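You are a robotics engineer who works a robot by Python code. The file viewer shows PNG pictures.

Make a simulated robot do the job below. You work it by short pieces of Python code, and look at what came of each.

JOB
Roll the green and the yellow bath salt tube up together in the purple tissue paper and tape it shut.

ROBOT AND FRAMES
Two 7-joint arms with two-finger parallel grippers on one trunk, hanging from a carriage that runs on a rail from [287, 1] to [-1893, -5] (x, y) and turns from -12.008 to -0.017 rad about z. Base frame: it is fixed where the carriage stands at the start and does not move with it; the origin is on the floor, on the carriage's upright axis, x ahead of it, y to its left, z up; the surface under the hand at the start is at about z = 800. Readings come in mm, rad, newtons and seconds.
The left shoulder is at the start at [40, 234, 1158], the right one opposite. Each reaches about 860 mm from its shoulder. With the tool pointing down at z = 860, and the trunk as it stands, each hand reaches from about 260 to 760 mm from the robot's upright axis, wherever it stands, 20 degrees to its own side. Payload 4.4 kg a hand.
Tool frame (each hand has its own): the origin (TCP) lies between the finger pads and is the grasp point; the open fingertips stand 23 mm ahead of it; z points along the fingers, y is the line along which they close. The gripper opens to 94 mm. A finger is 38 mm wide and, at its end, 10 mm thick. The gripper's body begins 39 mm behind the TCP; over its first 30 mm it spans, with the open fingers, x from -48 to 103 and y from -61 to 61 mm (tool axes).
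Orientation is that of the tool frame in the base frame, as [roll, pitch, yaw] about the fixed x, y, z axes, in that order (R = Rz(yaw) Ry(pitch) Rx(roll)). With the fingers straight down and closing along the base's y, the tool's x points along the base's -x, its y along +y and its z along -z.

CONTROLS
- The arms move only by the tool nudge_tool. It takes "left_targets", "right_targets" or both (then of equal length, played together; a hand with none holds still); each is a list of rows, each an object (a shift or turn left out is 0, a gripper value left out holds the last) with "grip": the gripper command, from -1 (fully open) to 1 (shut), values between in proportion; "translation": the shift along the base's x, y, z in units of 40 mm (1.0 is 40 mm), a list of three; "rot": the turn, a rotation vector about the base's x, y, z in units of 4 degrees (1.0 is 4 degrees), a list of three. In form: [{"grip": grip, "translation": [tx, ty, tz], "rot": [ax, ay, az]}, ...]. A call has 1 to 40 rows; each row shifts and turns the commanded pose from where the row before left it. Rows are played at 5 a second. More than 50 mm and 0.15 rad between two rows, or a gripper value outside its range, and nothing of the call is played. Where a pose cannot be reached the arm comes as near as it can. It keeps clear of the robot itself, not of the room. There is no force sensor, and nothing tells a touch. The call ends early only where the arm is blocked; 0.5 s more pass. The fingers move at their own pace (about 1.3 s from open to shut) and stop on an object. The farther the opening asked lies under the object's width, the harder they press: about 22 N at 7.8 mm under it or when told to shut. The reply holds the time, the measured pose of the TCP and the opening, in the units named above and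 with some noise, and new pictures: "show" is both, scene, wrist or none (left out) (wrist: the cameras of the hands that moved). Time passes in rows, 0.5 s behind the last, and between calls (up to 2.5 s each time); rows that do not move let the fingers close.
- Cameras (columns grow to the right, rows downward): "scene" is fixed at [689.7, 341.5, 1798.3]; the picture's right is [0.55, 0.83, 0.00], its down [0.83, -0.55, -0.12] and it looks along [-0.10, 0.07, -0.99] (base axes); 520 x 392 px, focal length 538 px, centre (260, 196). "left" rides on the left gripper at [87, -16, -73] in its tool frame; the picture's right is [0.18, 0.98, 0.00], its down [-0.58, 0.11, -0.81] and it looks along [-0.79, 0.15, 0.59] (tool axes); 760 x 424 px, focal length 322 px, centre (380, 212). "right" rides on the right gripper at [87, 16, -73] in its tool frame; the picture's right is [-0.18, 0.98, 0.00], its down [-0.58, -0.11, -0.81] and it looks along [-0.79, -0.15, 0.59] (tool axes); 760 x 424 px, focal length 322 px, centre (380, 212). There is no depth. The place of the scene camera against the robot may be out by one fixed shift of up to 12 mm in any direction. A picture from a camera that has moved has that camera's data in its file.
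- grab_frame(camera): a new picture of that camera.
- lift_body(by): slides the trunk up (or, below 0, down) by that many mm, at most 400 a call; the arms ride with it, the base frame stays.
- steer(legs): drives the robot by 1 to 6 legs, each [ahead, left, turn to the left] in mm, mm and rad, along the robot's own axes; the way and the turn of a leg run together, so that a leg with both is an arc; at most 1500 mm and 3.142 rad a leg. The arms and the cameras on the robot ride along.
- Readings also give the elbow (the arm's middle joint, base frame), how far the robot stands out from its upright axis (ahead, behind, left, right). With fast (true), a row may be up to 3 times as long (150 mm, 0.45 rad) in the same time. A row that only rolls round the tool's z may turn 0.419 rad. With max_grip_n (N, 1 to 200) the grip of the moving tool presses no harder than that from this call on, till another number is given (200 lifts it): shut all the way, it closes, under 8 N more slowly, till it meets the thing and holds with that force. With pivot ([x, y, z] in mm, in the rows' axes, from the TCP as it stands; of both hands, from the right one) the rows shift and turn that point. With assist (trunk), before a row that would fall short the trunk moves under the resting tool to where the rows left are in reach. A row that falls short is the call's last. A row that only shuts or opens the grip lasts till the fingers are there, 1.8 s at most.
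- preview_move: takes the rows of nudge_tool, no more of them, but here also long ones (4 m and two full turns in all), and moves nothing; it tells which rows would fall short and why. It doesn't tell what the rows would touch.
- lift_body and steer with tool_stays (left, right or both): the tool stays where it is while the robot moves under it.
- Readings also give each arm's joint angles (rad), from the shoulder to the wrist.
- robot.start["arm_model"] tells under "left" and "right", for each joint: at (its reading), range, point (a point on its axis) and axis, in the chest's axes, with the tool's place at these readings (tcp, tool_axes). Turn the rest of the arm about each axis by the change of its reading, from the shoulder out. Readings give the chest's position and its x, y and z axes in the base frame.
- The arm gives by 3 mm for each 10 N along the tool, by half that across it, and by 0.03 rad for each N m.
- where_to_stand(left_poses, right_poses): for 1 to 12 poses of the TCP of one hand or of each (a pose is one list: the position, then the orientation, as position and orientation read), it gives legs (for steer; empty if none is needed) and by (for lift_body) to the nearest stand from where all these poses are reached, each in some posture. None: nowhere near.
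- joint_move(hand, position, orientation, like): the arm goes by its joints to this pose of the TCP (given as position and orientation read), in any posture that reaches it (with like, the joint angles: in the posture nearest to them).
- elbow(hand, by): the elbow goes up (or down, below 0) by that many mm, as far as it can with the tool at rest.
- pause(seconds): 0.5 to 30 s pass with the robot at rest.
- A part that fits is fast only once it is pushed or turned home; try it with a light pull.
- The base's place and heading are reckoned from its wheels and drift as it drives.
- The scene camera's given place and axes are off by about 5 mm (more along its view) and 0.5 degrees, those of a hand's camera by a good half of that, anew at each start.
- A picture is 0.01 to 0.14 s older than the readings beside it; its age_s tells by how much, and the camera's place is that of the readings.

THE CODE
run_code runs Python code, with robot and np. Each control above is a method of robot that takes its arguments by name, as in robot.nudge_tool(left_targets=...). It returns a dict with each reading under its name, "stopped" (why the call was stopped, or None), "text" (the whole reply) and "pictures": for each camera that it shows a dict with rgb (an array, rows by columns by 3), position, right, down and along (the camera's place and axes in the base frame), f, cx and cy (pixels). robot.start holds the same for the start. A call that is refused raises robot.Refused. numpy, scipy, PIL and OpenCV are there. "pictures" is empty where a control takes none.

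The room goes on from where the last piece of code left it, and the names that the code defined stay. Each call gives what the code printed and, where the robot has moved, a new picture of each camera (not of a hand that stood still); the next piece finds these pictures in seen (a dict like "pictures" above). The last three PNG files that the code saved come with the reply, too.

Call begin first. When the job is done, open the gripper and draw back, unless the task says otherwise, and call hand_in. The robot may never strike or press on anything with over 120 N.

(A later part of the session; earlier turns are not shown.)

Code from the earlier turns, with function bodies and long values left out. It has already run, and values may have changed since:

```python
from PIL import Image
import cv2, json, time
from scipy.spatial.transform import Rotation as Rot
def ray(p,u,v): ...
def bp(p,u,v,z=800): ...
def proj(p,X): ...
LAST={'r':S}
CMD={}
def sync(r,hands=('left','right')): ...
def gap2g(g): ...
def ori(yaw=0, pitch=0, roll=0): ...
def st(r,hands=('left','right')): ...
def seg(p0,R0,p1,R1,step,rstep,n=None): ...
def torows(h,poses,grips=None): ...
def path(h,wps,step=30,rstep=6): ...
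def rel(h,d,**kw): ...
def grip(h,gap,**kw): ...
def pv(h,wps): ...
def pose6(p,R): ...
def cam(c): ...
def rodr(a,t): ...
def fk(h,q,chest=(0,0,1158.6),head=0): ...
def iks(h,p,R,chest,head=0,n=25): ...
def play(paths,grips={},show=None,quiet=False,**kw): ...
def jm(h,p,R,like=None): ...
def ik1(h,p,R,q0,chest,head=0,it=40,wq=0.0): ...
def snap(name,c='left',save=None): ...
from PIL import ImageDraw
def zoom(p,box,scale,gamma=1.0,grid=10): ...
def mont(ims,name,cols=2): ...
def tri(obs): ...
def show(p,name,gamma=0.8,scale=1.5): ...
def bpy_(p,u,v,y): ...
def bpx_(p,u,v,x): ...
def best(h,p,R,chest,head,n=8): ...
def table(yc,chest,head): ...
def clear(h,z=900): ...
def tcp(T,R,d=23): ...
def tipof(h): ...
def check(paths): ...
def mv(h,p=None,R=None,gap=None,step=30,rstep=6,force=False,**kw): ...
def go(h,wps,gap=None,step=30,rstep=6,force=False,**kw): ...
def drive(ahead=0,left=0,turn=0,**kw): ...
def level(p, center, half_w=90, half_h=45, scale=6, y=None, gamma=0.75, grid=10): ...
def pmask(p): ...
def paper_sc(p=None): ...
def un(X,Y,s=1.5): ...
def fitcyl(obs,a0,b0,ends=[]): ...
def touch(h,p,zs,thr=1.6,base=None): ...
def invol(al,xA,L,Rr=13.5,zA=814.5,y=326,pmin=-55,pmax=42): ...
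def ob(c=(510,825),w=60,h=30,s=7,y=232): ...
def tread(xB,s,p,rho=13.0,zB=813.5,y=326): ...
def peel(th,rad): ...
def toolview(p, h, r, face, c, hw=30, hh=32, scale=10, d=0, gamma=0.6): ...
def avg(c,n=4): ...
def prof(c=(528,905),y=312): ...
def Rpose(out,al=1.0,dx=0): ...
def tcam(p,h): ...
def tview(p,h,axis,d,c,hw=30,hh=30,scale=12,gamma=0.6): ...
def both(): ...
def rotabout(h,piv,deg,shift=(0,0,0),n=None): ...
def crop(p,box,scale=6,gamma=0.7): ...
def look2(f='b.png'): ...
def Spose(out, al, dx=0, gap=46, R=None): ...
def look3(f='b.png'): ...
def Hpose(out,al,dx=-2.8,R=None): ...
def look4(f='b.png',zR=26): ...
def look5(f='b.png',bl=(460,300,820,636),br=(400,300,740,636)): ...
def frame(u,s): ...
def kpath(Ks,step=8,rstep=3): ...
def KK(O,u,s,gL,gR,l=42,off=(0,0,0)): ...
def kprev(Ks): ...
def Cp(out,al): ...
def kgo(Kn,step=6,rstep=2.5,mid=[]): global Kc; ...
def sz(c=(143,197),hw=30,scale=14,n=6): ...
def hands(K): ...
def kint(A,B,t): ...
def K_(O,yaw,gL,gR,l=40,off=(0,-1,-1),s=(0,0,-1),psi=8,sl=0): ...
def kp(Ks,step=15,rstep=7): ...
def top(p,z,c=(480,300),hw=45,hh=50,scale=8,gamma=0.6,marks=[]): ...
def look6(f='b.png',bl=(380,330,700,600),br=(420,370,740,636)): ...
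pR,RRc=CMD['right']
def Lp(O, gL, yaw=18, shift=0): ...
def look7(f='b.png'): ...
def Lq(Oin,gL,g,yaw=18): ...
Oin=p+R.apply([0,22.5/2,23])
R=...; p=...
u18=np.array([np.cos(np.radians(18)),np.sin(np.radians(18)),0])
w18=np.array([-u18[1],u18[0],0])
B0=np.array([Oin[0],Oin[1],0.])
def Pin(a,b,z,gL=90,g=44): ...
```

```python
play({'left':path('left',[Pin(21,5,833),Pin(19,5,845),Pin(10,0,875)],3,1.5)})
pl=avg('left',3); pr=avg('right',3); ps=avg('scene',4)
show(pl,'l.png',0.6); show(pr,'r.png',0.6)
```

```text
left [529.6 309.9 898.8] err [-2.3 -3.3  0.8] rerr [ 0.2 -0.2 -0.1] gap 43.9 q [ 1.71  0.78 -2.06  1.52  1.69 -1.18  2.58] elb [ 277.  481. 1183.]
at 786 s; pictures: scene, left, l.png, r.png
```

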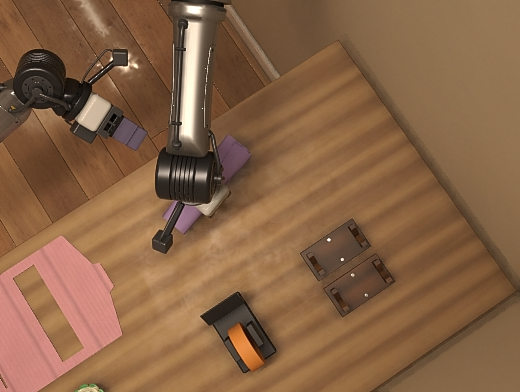

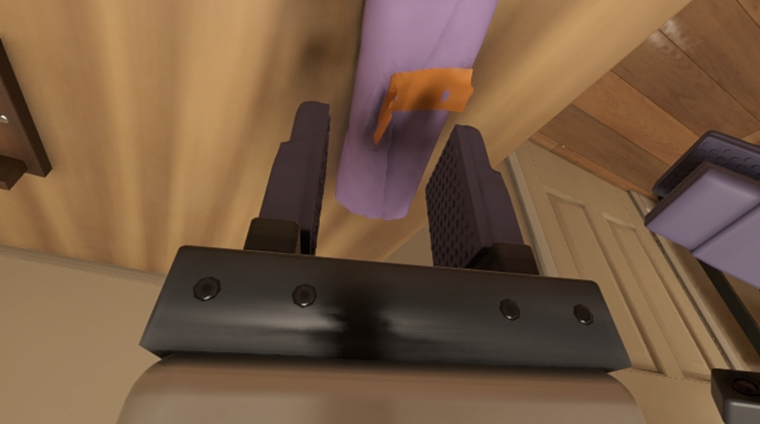

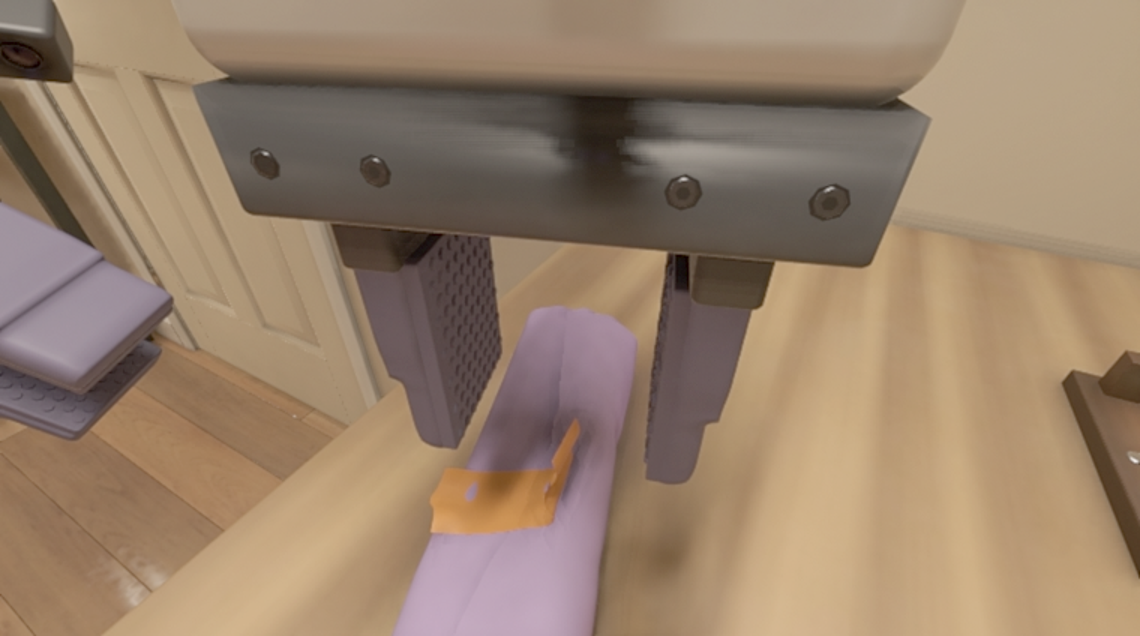

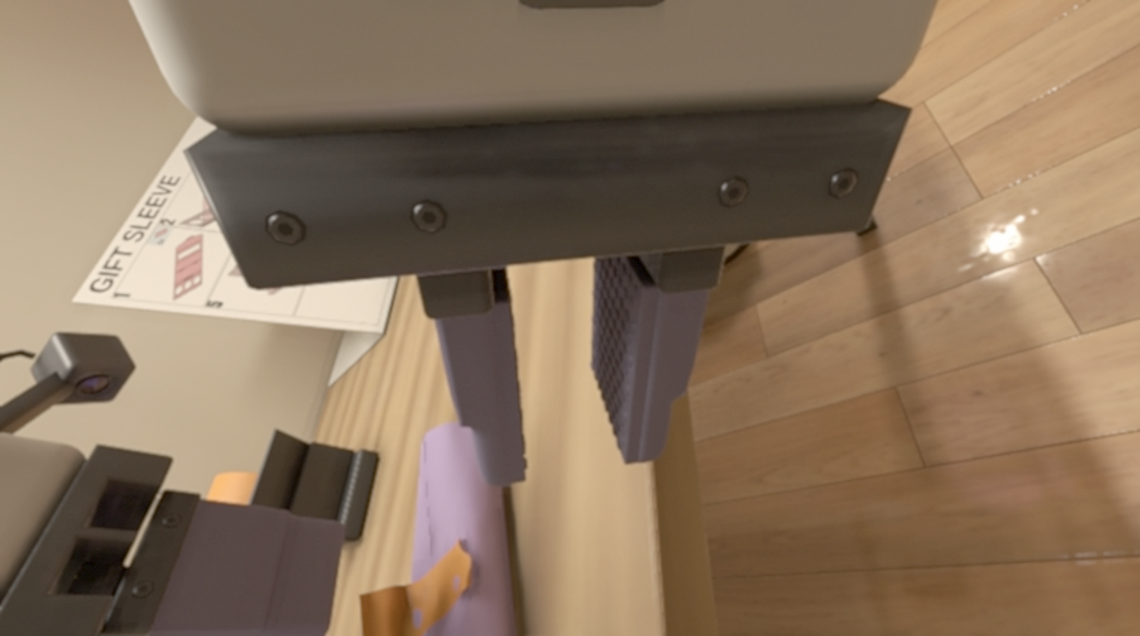

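```python
mont([crop(pl,(390,380,660,600),5,0.6),crop(pr,(320,480,560,636),5,0.6)],'b.png',2)
for nm,a,b in (('top-y',(553,462),(361,594)),('base-y',(551,524),(410,585)),('rear-y',(432,533),(460,541))):
    try: print(nm,tri([(pl,un(*a)),(pr,un(*b))]))
    except Exception as e: print(e)
```

```text
not enough values to unpack (expected 3, got 2)
not enough values to unpack (expected 3, got 2)
not enough values to unpack (expected 3, got 2)
at 786 s; pictures: b.png
```

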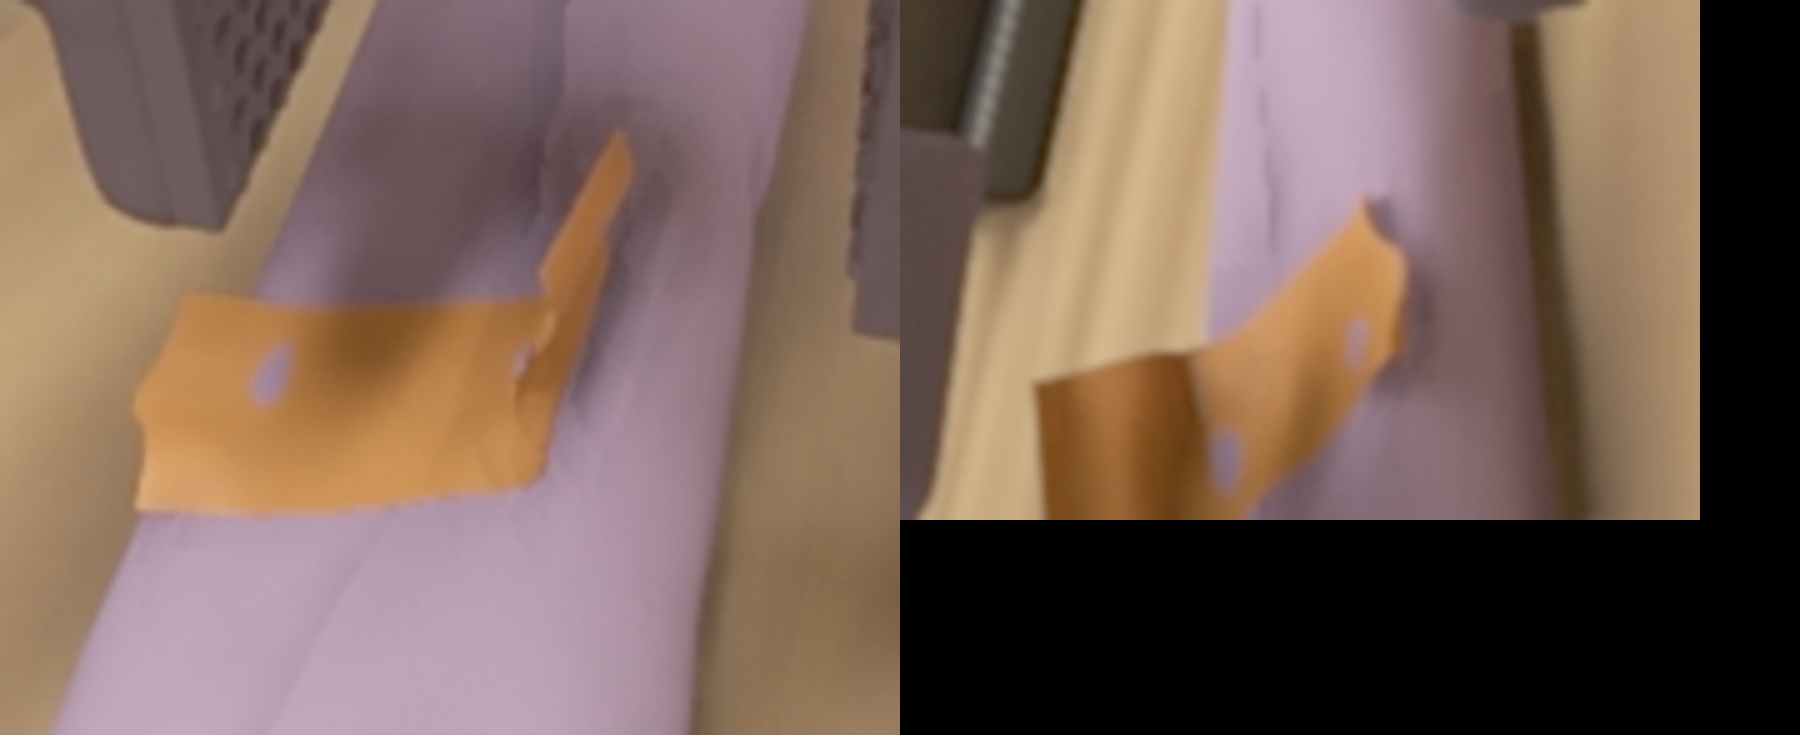

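```python
for nm,a,b in (('top-y',(552,461),(361,594)),('base-y',(551,524),(410,585)),('rear-y',(432,533),(460,541))):
    print(nm,tri([(pl,*un(*a)),(pr,*un(*b))]))
mont([top(pl,830,(505,310),50,70,6),top(pr,830,(505,310),50,70,6)],'a.png',2)
```

```text
top-y (array([525.6, 307.4, 857. ]), [array([-1.5,  2.2]), array([-1.3,  1.7])])
base-y (array([528.3, 302.4, 834.9]), [array([-2.5,  3.3]), array([-1.6,  2.7])])
rear-y (array([496.2, 285.4, 830.2]), [array([-4.8,  4.8]), array([-1.9,  4.5])])
at 786 s; pictures: a.png
```

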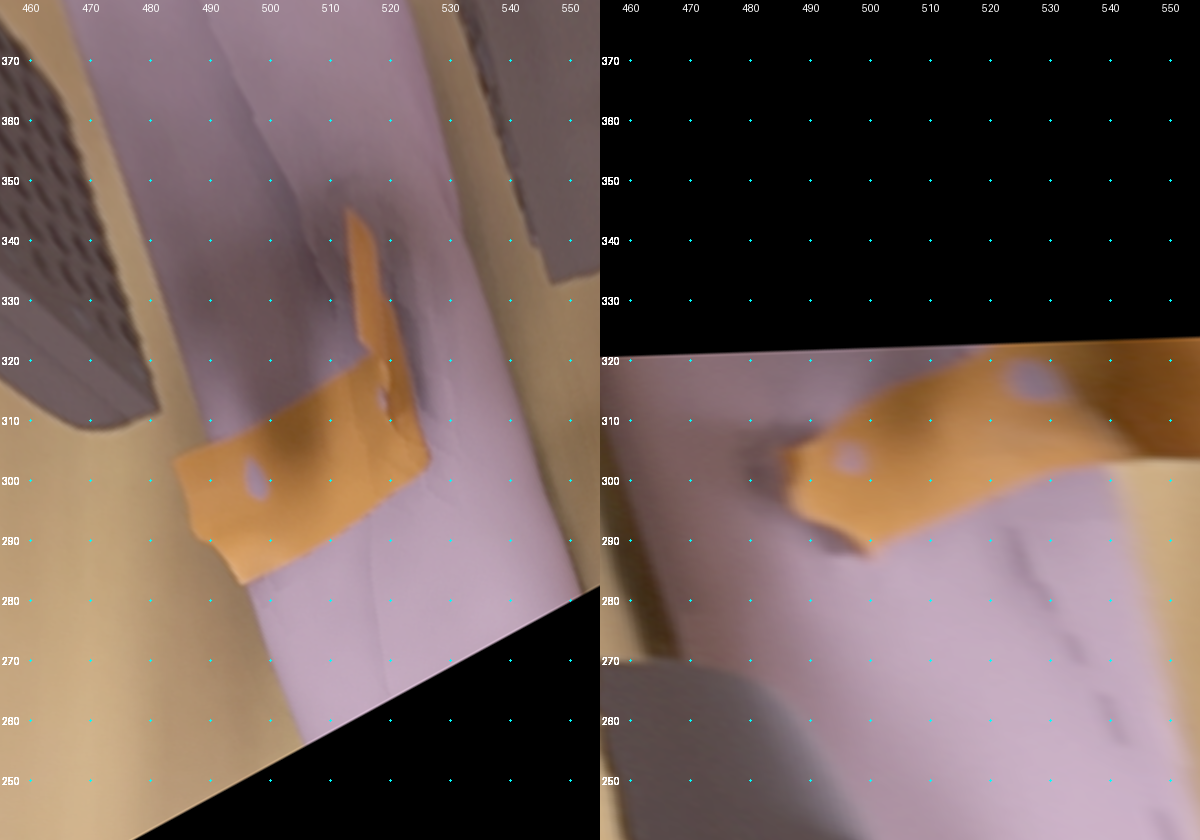

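```python
Rob=Rot.from_euler('z',17.5,degrees=True)*ori(90,0,30)
w=[([375,215,915],RRc),([420,150,950],Rot.from_euler('z',-30,degrees=True)*ori(0,0,48)),([470,120,960],ori(0,0,45)),([500,110,960],ori(45,0,40)),([530,110,950],ori(90,0,35)),([565,140,900],Rob),([563,150,850],Rob)]
pa={'right':path('right',w,20,7)}
print(check(pa))
play(pa,{'right':gap2g(80)})
pr=avg('right',4); show(pr,'r.png',0.6)
```

```text
True
right [563.2 151.8 849.4] err [ 0.2  1.8 -0.6] rerr [ 0.1 -0.3  0. ] gap 79.7 q [ 1.21 -0.19 -1.3   0.61  1.58 -1.25 -1.2 ] elb [ 337. -134. 1036.]
at 794 s; pictures: scene, right, r.png
```

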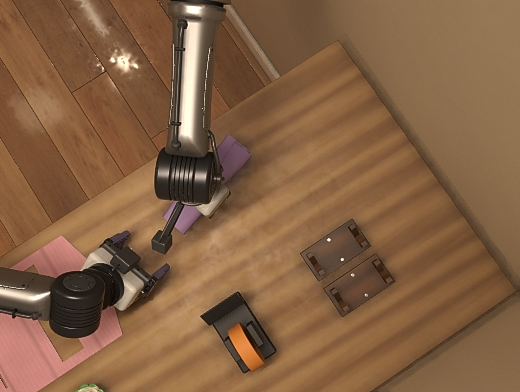

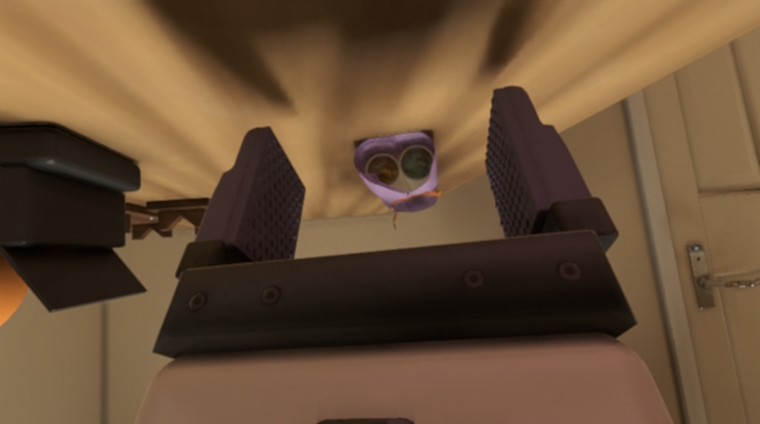

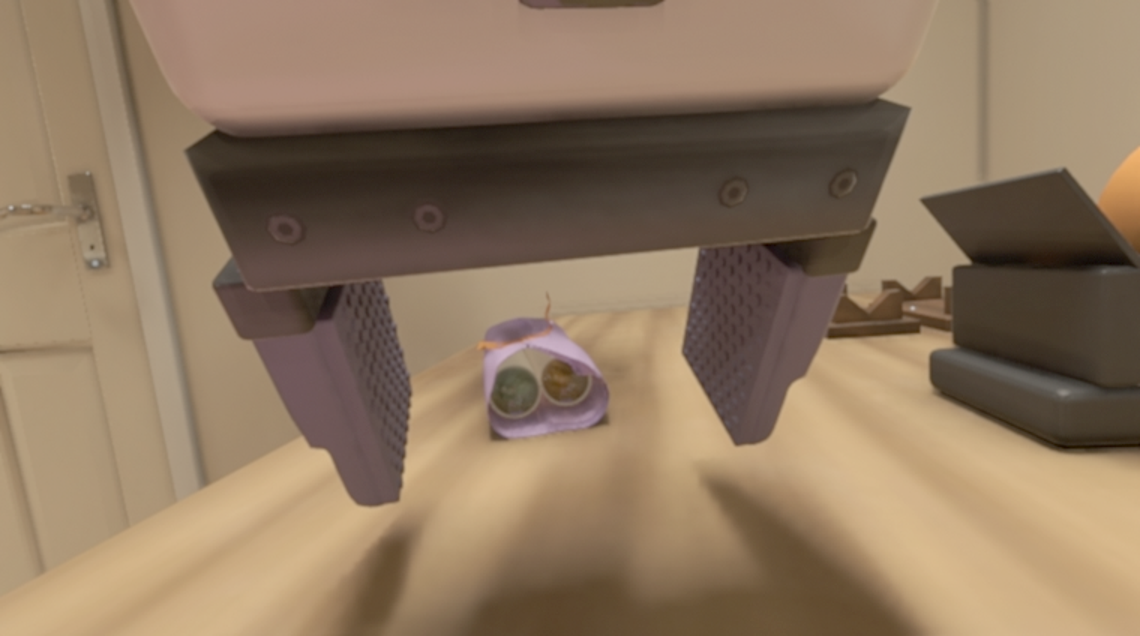

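```python
ya=np.radians(17.5); uu=np.array([np.cos(ya),np.sin(ya),0]); ww=np.array([-uu[1],uu[0],0]); C0=np.array([513.,308.,0])
def xs(p,b,c=(0,822),hw=42,hh=38,scale=10,gamma=0.6):
    us=np.arange(c[0]-hw,c[0]+hw,1/scale); zs=np.arange(c[1]+hh,c[1]-hh,-1/scale); U,Z=np.meshgrid(us,zs)
    P=C0+U[...,None]*uu+b*ww+Z[...,None]*np.array([0,0,1.])
    uv=proj(p,P.reshape(-1,3)).reshape(U.shape+(2,)).astype(np.float32)-0.5
    a=(255*(p['rgb']/255.)**gamma).astype(np.uint8)
    im=Image.fromarray(cv2.remap(a,uv[...,0],uv[...,1],cv2.INTER_CUBIC)); dr=ImageDraw.Draw(im)
    for x in range(int(np.ceil(us[0]/10))*10,int(us[-1]),10):
        u=(x-us[0])*scale; dr.text((u-8,2),str(x),fill='white')
        for z in range(int(np.ceil(zs[-1]/10))*10,int(zs[0]),10):
            v=(zs[0]-z)*scale; dr.ellipse([u-1,v-1,u+1,v+1],fill=(0,255,255)); dr.text((2,v-5),str(z),fill='white')
    return im
pr=avg('right',8)
mont([xs(pr,-90),xs(pr,-5)],'a.png',2)
```

```text
at 794 s; pictures: a.png
```

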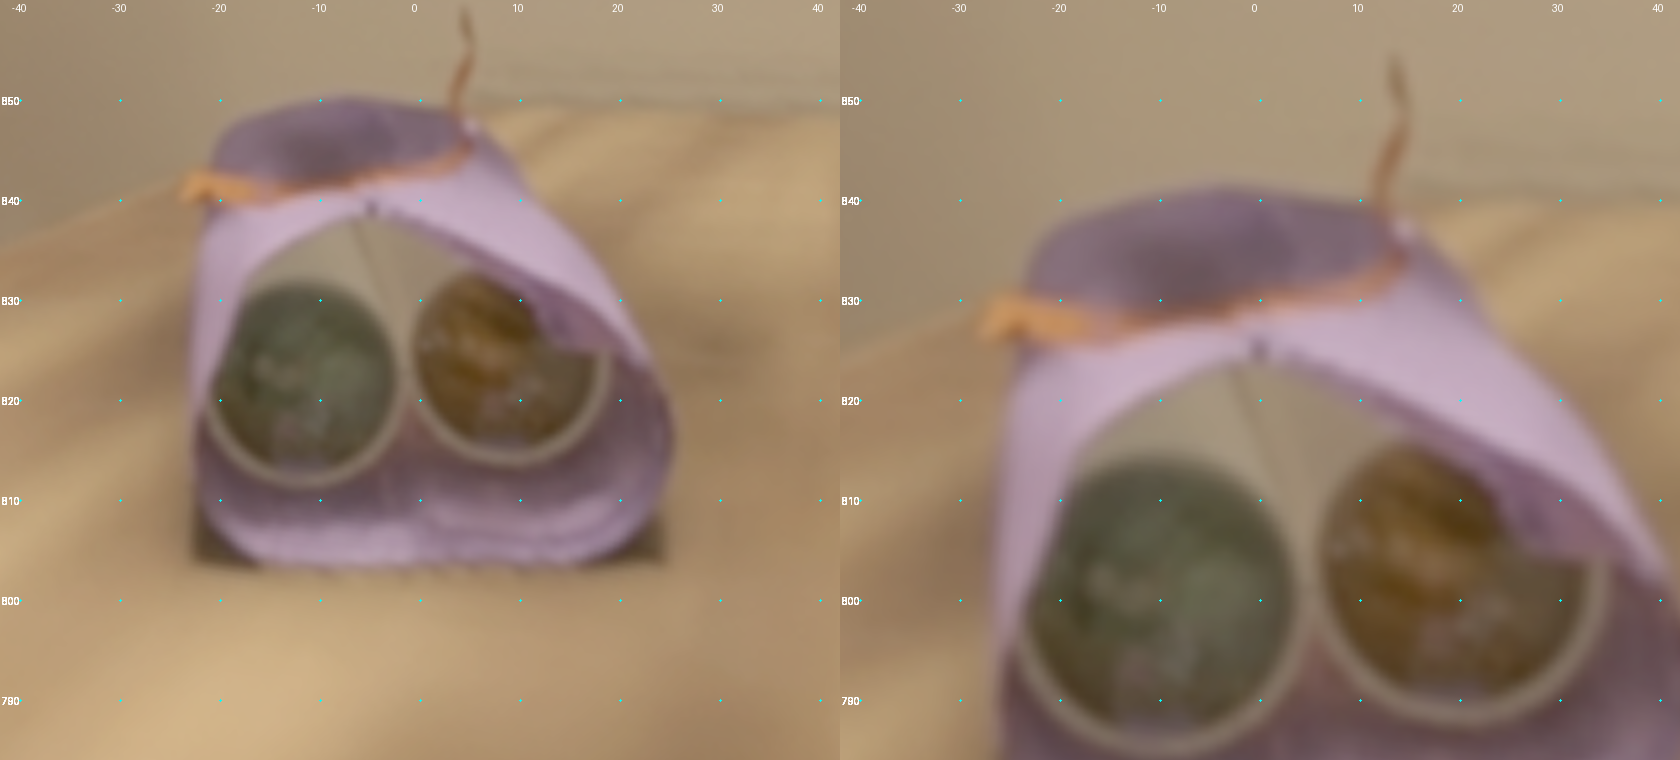

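```python
def LT(a,b,z,gL=90):
    # measured-frame tip centre (u,w,z) -> command, with the arm's usual error taken out
    p,R=hands(K_(C0+(a+3.0)*uu+(b+1.6)*ww+[0,0,z-2.5],17.5,gL,30))[0]; return (p,R)
def meas():
    r=LAST['r']; T=np.array(r['left_position'])+23*Rot.from_euler('xyz',r['left_orientation']).apply([0,0,1]); d=T-C0
    print('tip u,w,z',round(d@uu,1),round(d@ww,1),round(T[2],1),'gap',r['left_finger_gap'])
def look8(f='b.png'):
    pl=avg('left',3); pr=avg('right',4)
    mont([crop(pl,(360,330,720,600),4,0.6),xs(pr,-5,(2,832),44,32,10)],f,2); meas()
    return pl,pr
play({'left':path('left',[LT(-14,-2,875)],6,2)},{'left':gap2g(16)},quiet=True)
robot.pause(seconds=0.5)
play({'left':path('left',[LT(-14,-2,848)],4,2)},quiet=True)
look8('a.png')
play({'left':path('left',[LT(-3,-2,846),LT(3,-2,842)],1.5,2)},quiet=True)
pl,pr=look8()
```

```text
tip u,w,z -13.1 -1.4 847.9 gap 15.9
tip u,w,z 3.5 -2.4 841.8 gap 15.9
at 800 s; pictures: scene, left, a.png, b.png
```

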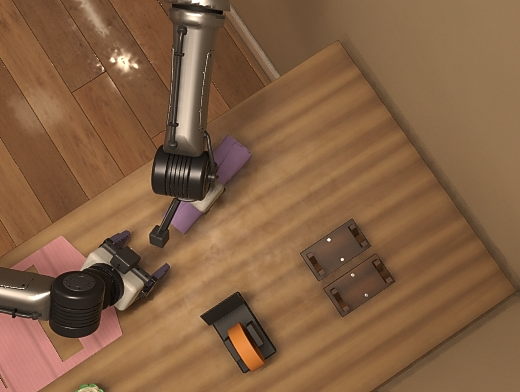

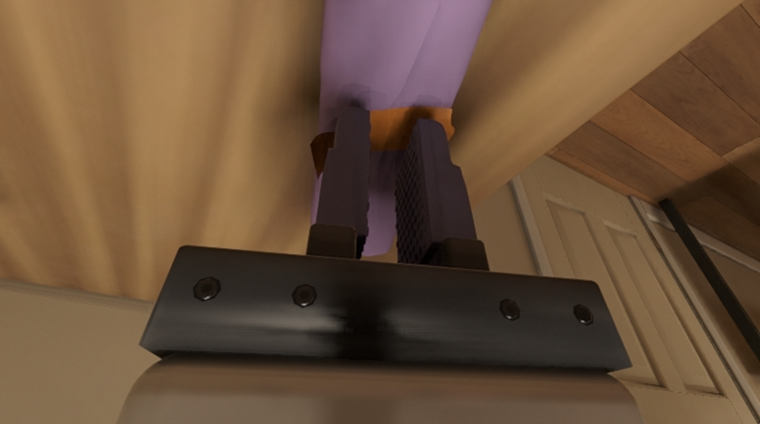

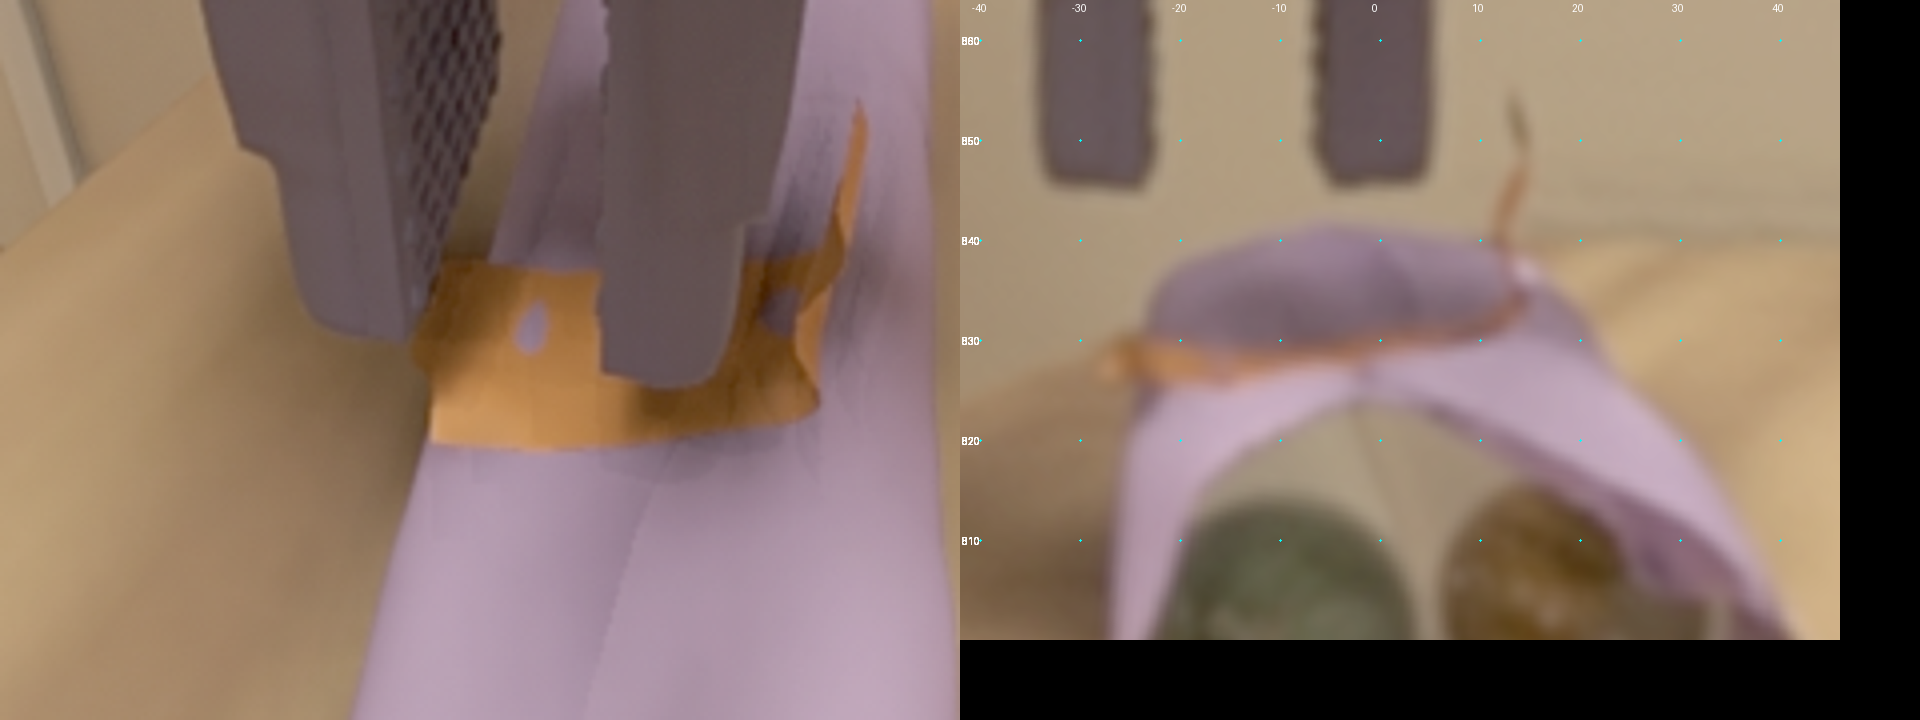

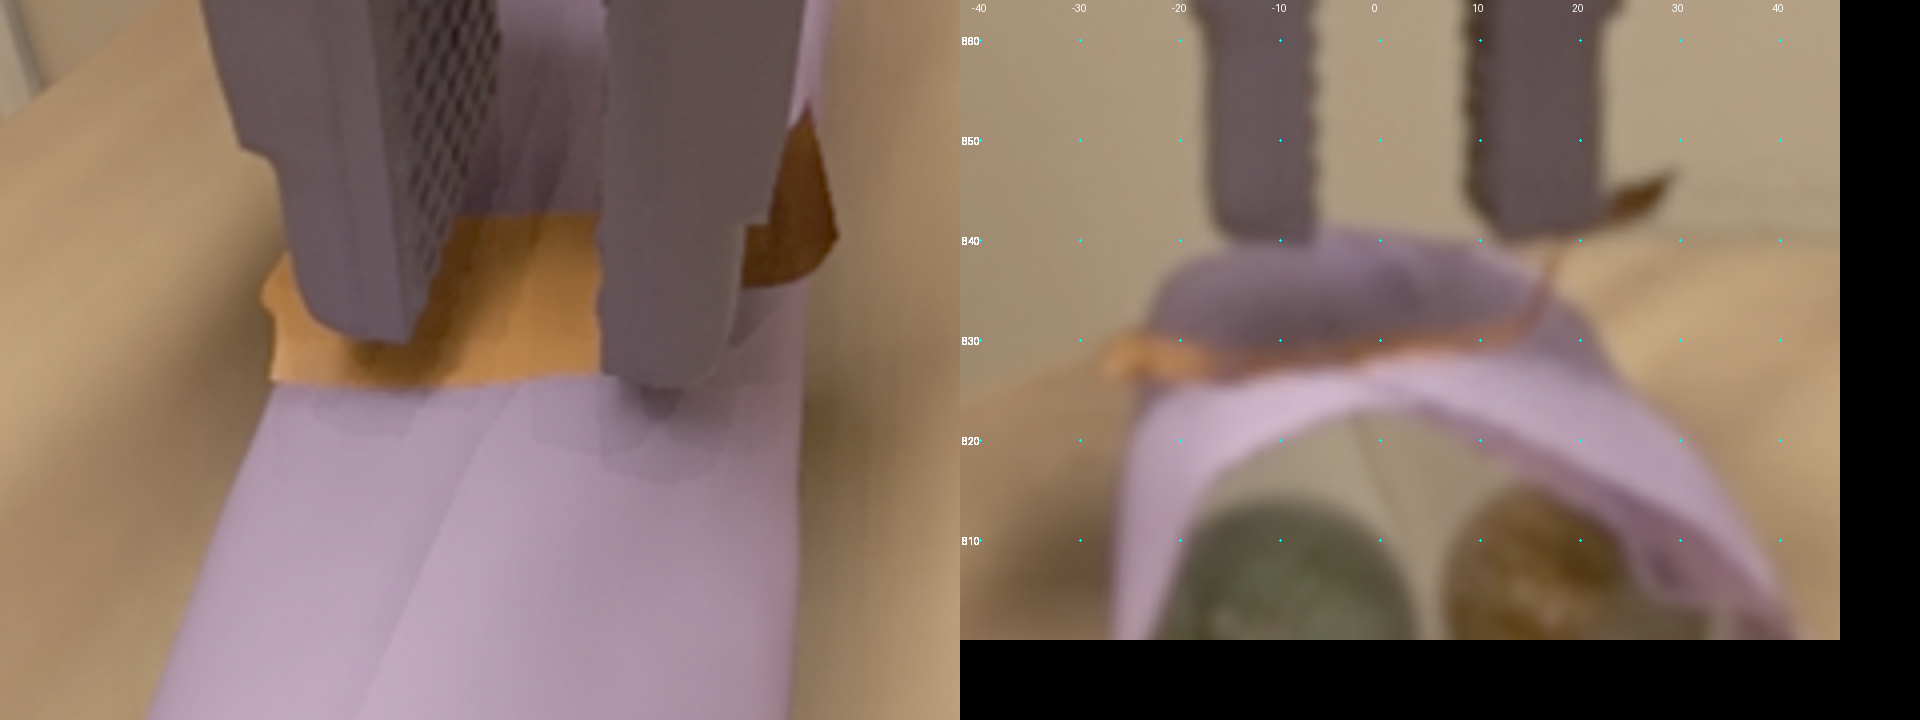

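```python
play({'left':path('left',[LT(6,-2,838),LT(6.5,-2,834,92)],1.2,1.5)},quiet=True)
look8('a.png')
play({'left':path('left',[LT(5,-2,830,93),LT(4.5,-2,825,93)],1.2,1.5)},quiet=True)
robot.pause(seconds=1.0)
pl,pr=look8()
```

```text
tip u,w,z 5.2 -1.8 834.3 gap 15.9
tip u,w,z 6.4 -1.5 828.6 gap 16.0
at 806 s; pictures: scene, left, a.png, b.png
```

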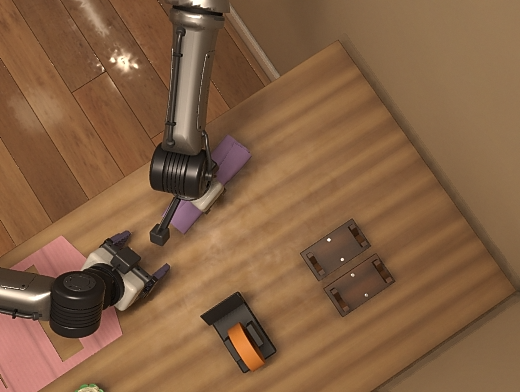

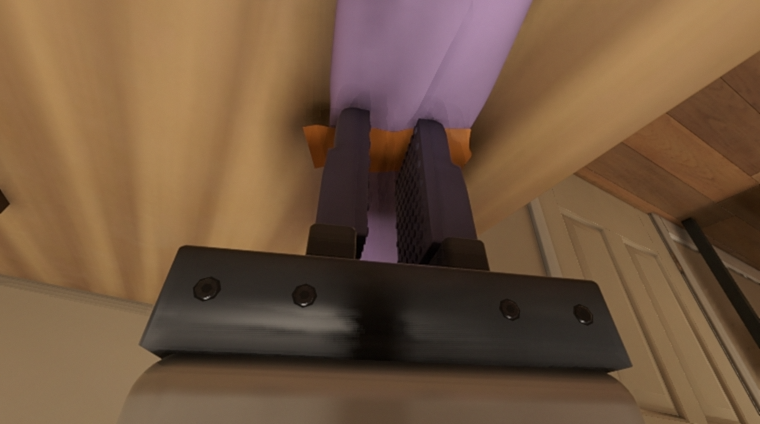

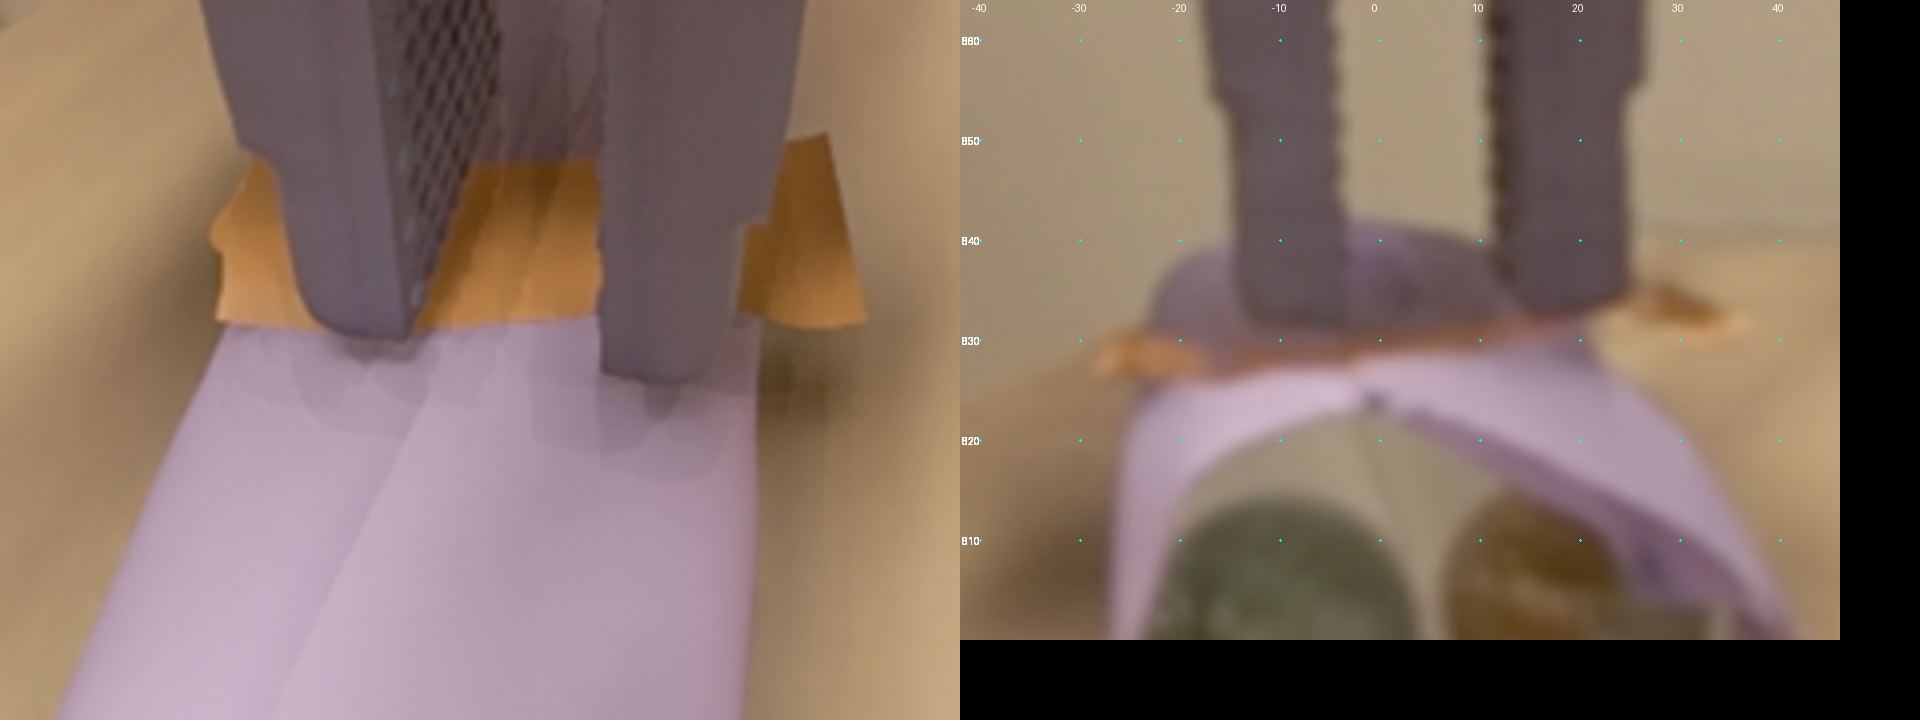

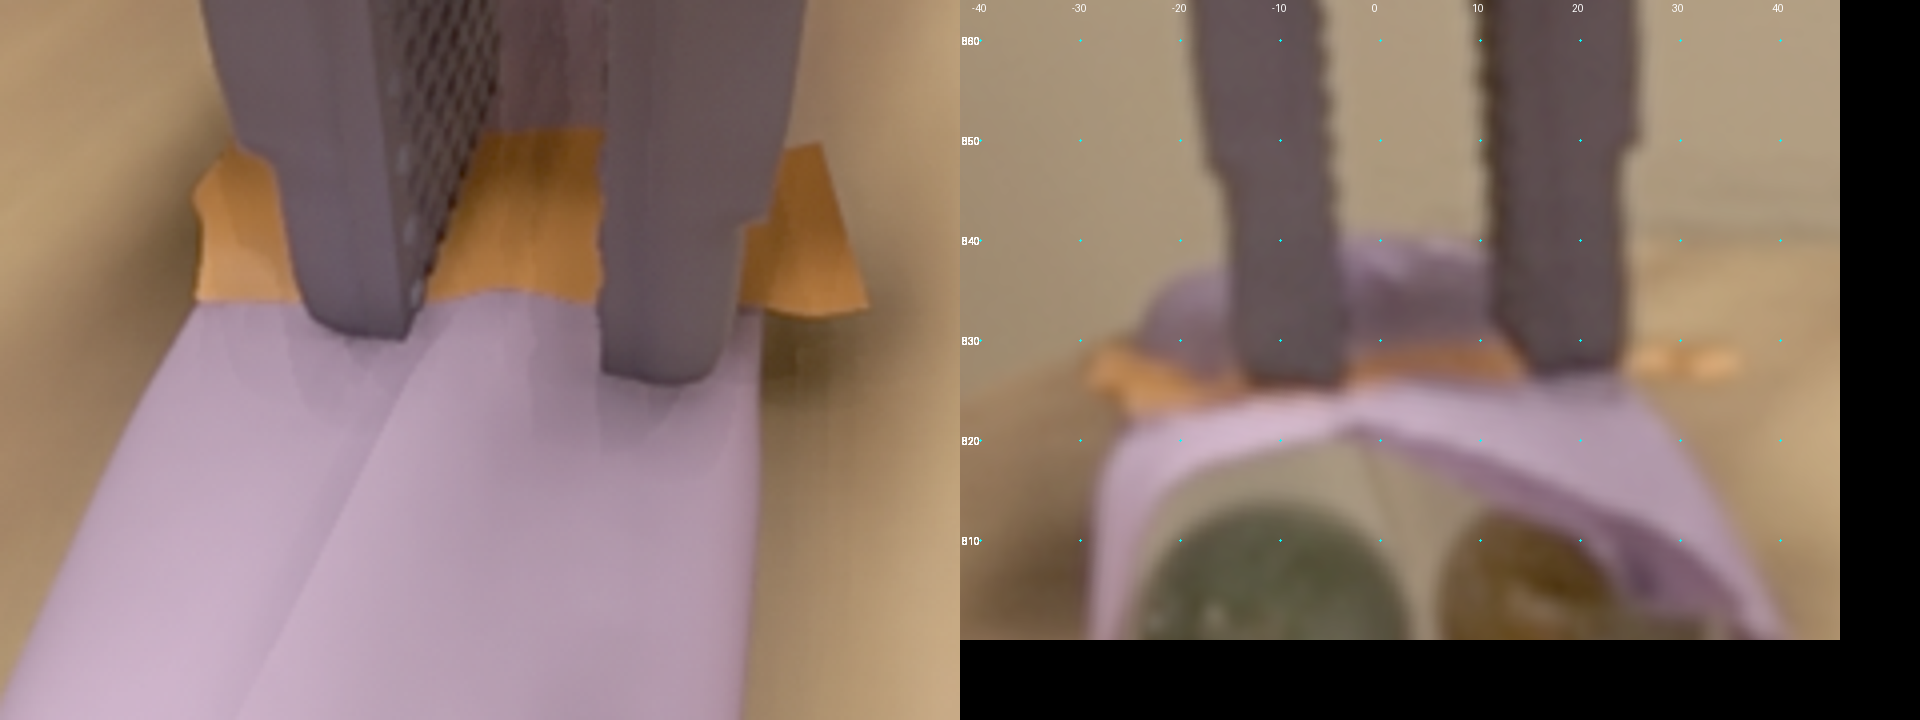

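```python
uc=3.0
def dab(g,zc,zprev,press=3.0,b=-2):
    play({'left':path('left',[LT(uc,b,zprev+2.0,92.5)],1.5,1.5)},quiet=True)
    robot.nudge_tool(left_targets=[{'grip':gap2g(g)}],max_grip_n=30)
    play({'left':path('left',[LT(uc,b,zc-press,92.5)],1.2,1.5)},quiet=True)
    robot.pause(seconds=0.5); meas()
dab(28,828.6,829)
dab(37,827.5,828.6)
look8('a.png')
dab(44,825.3,827.5)
pl,pr=look8()
```

```text
tip u,w,z 3.8 -1.7 829.7 gap 27.5
tip u,w,z 5.3 -1.2 827.8 gap 36.9
tip u,w,z 5.3 -1.2 827.8 gap 36.9
tip u,w,z 3.6 -2.0 826.6 gap 44.1
tip u,w,z 3.6 -2.0 826.6 gap 44.1
at 818 s; pictures: scene, left, a.png, b.png
```

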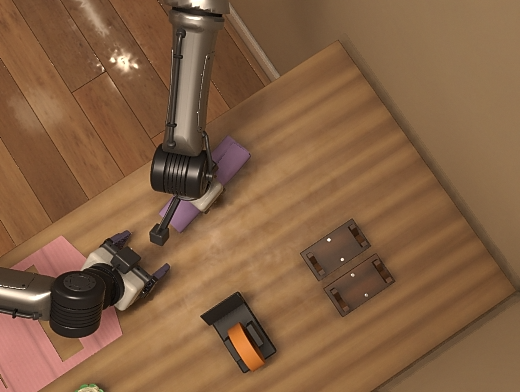

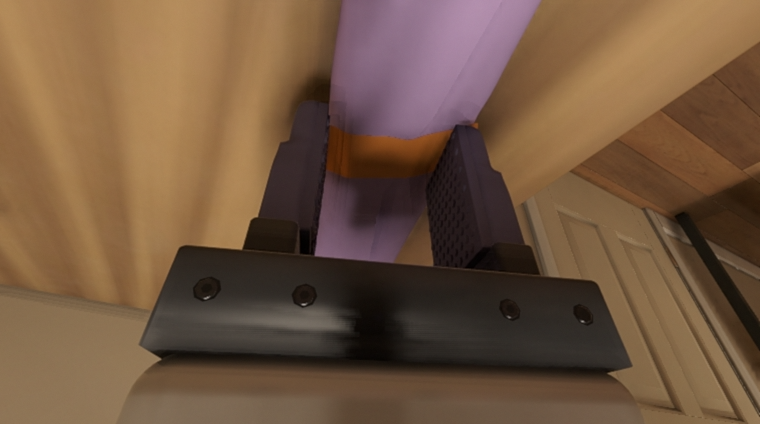

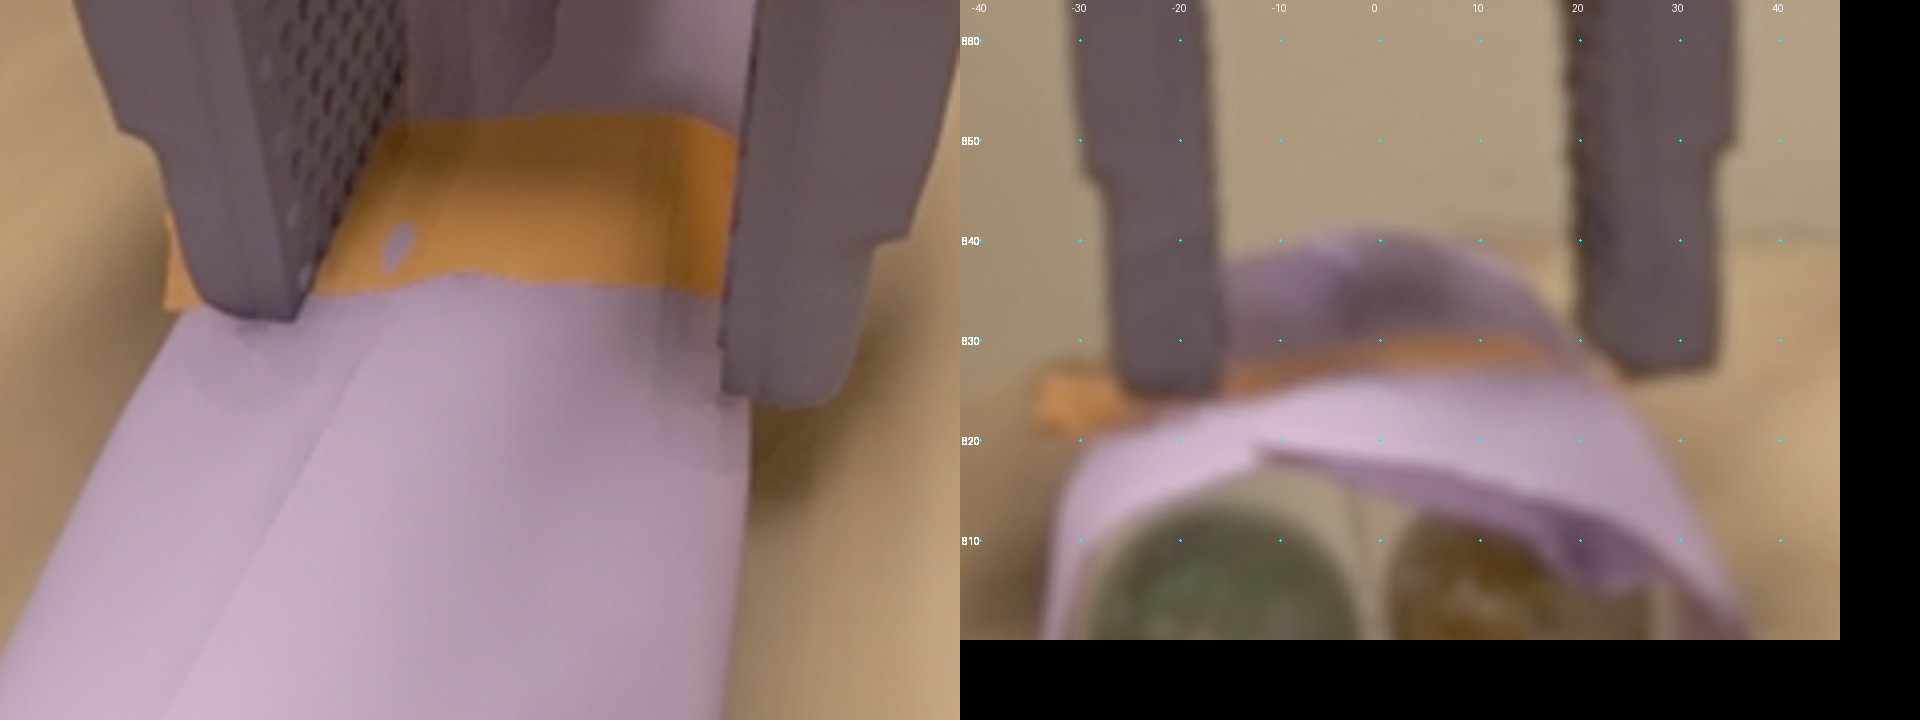

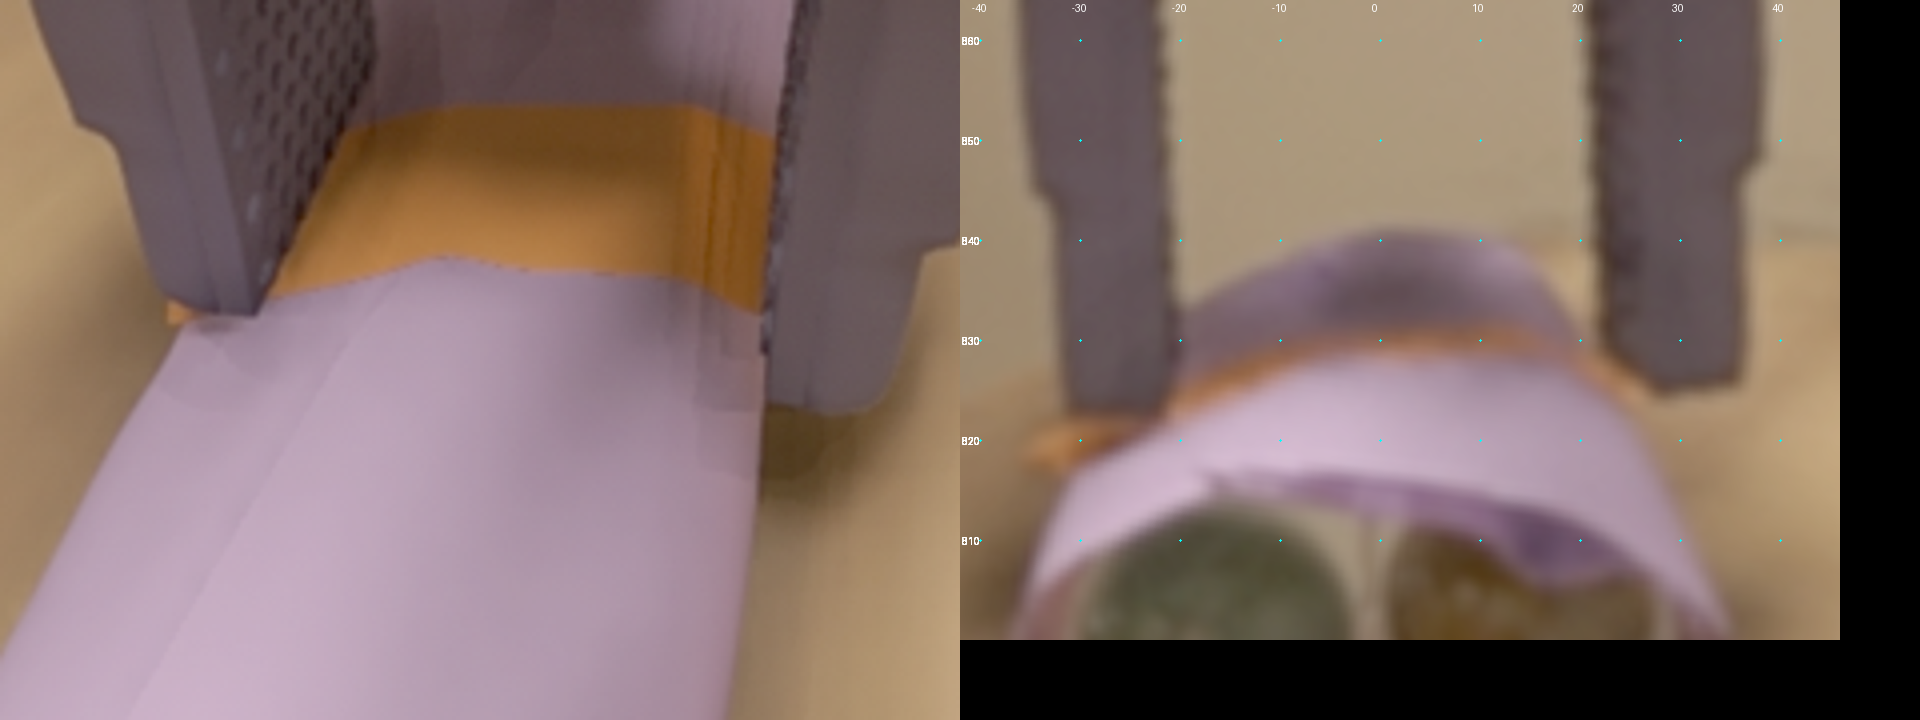

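```python
uc=1.5
dab(50,821.5,825.3,press=3.5)
look8('a.png')
dab(55,813,821,press=1.0)
pl=avg('left',3); pr=avg('right',4)
mont([crop(pl,(360,330,720,600),4,0.6),xs(pr,-5,(0,822),44,32,10)],'b.png',2)
```

```text
tip u,w,z 1.9 -3.0 821.5 gap 50.6
tip u,w,z 1.9 -3.0 821.5 gap 50.6
tip u,w,z 1.5 -1.1 811.9 gap 55.3
at 826 s; pictures: scene, left, a.png, b.png
```

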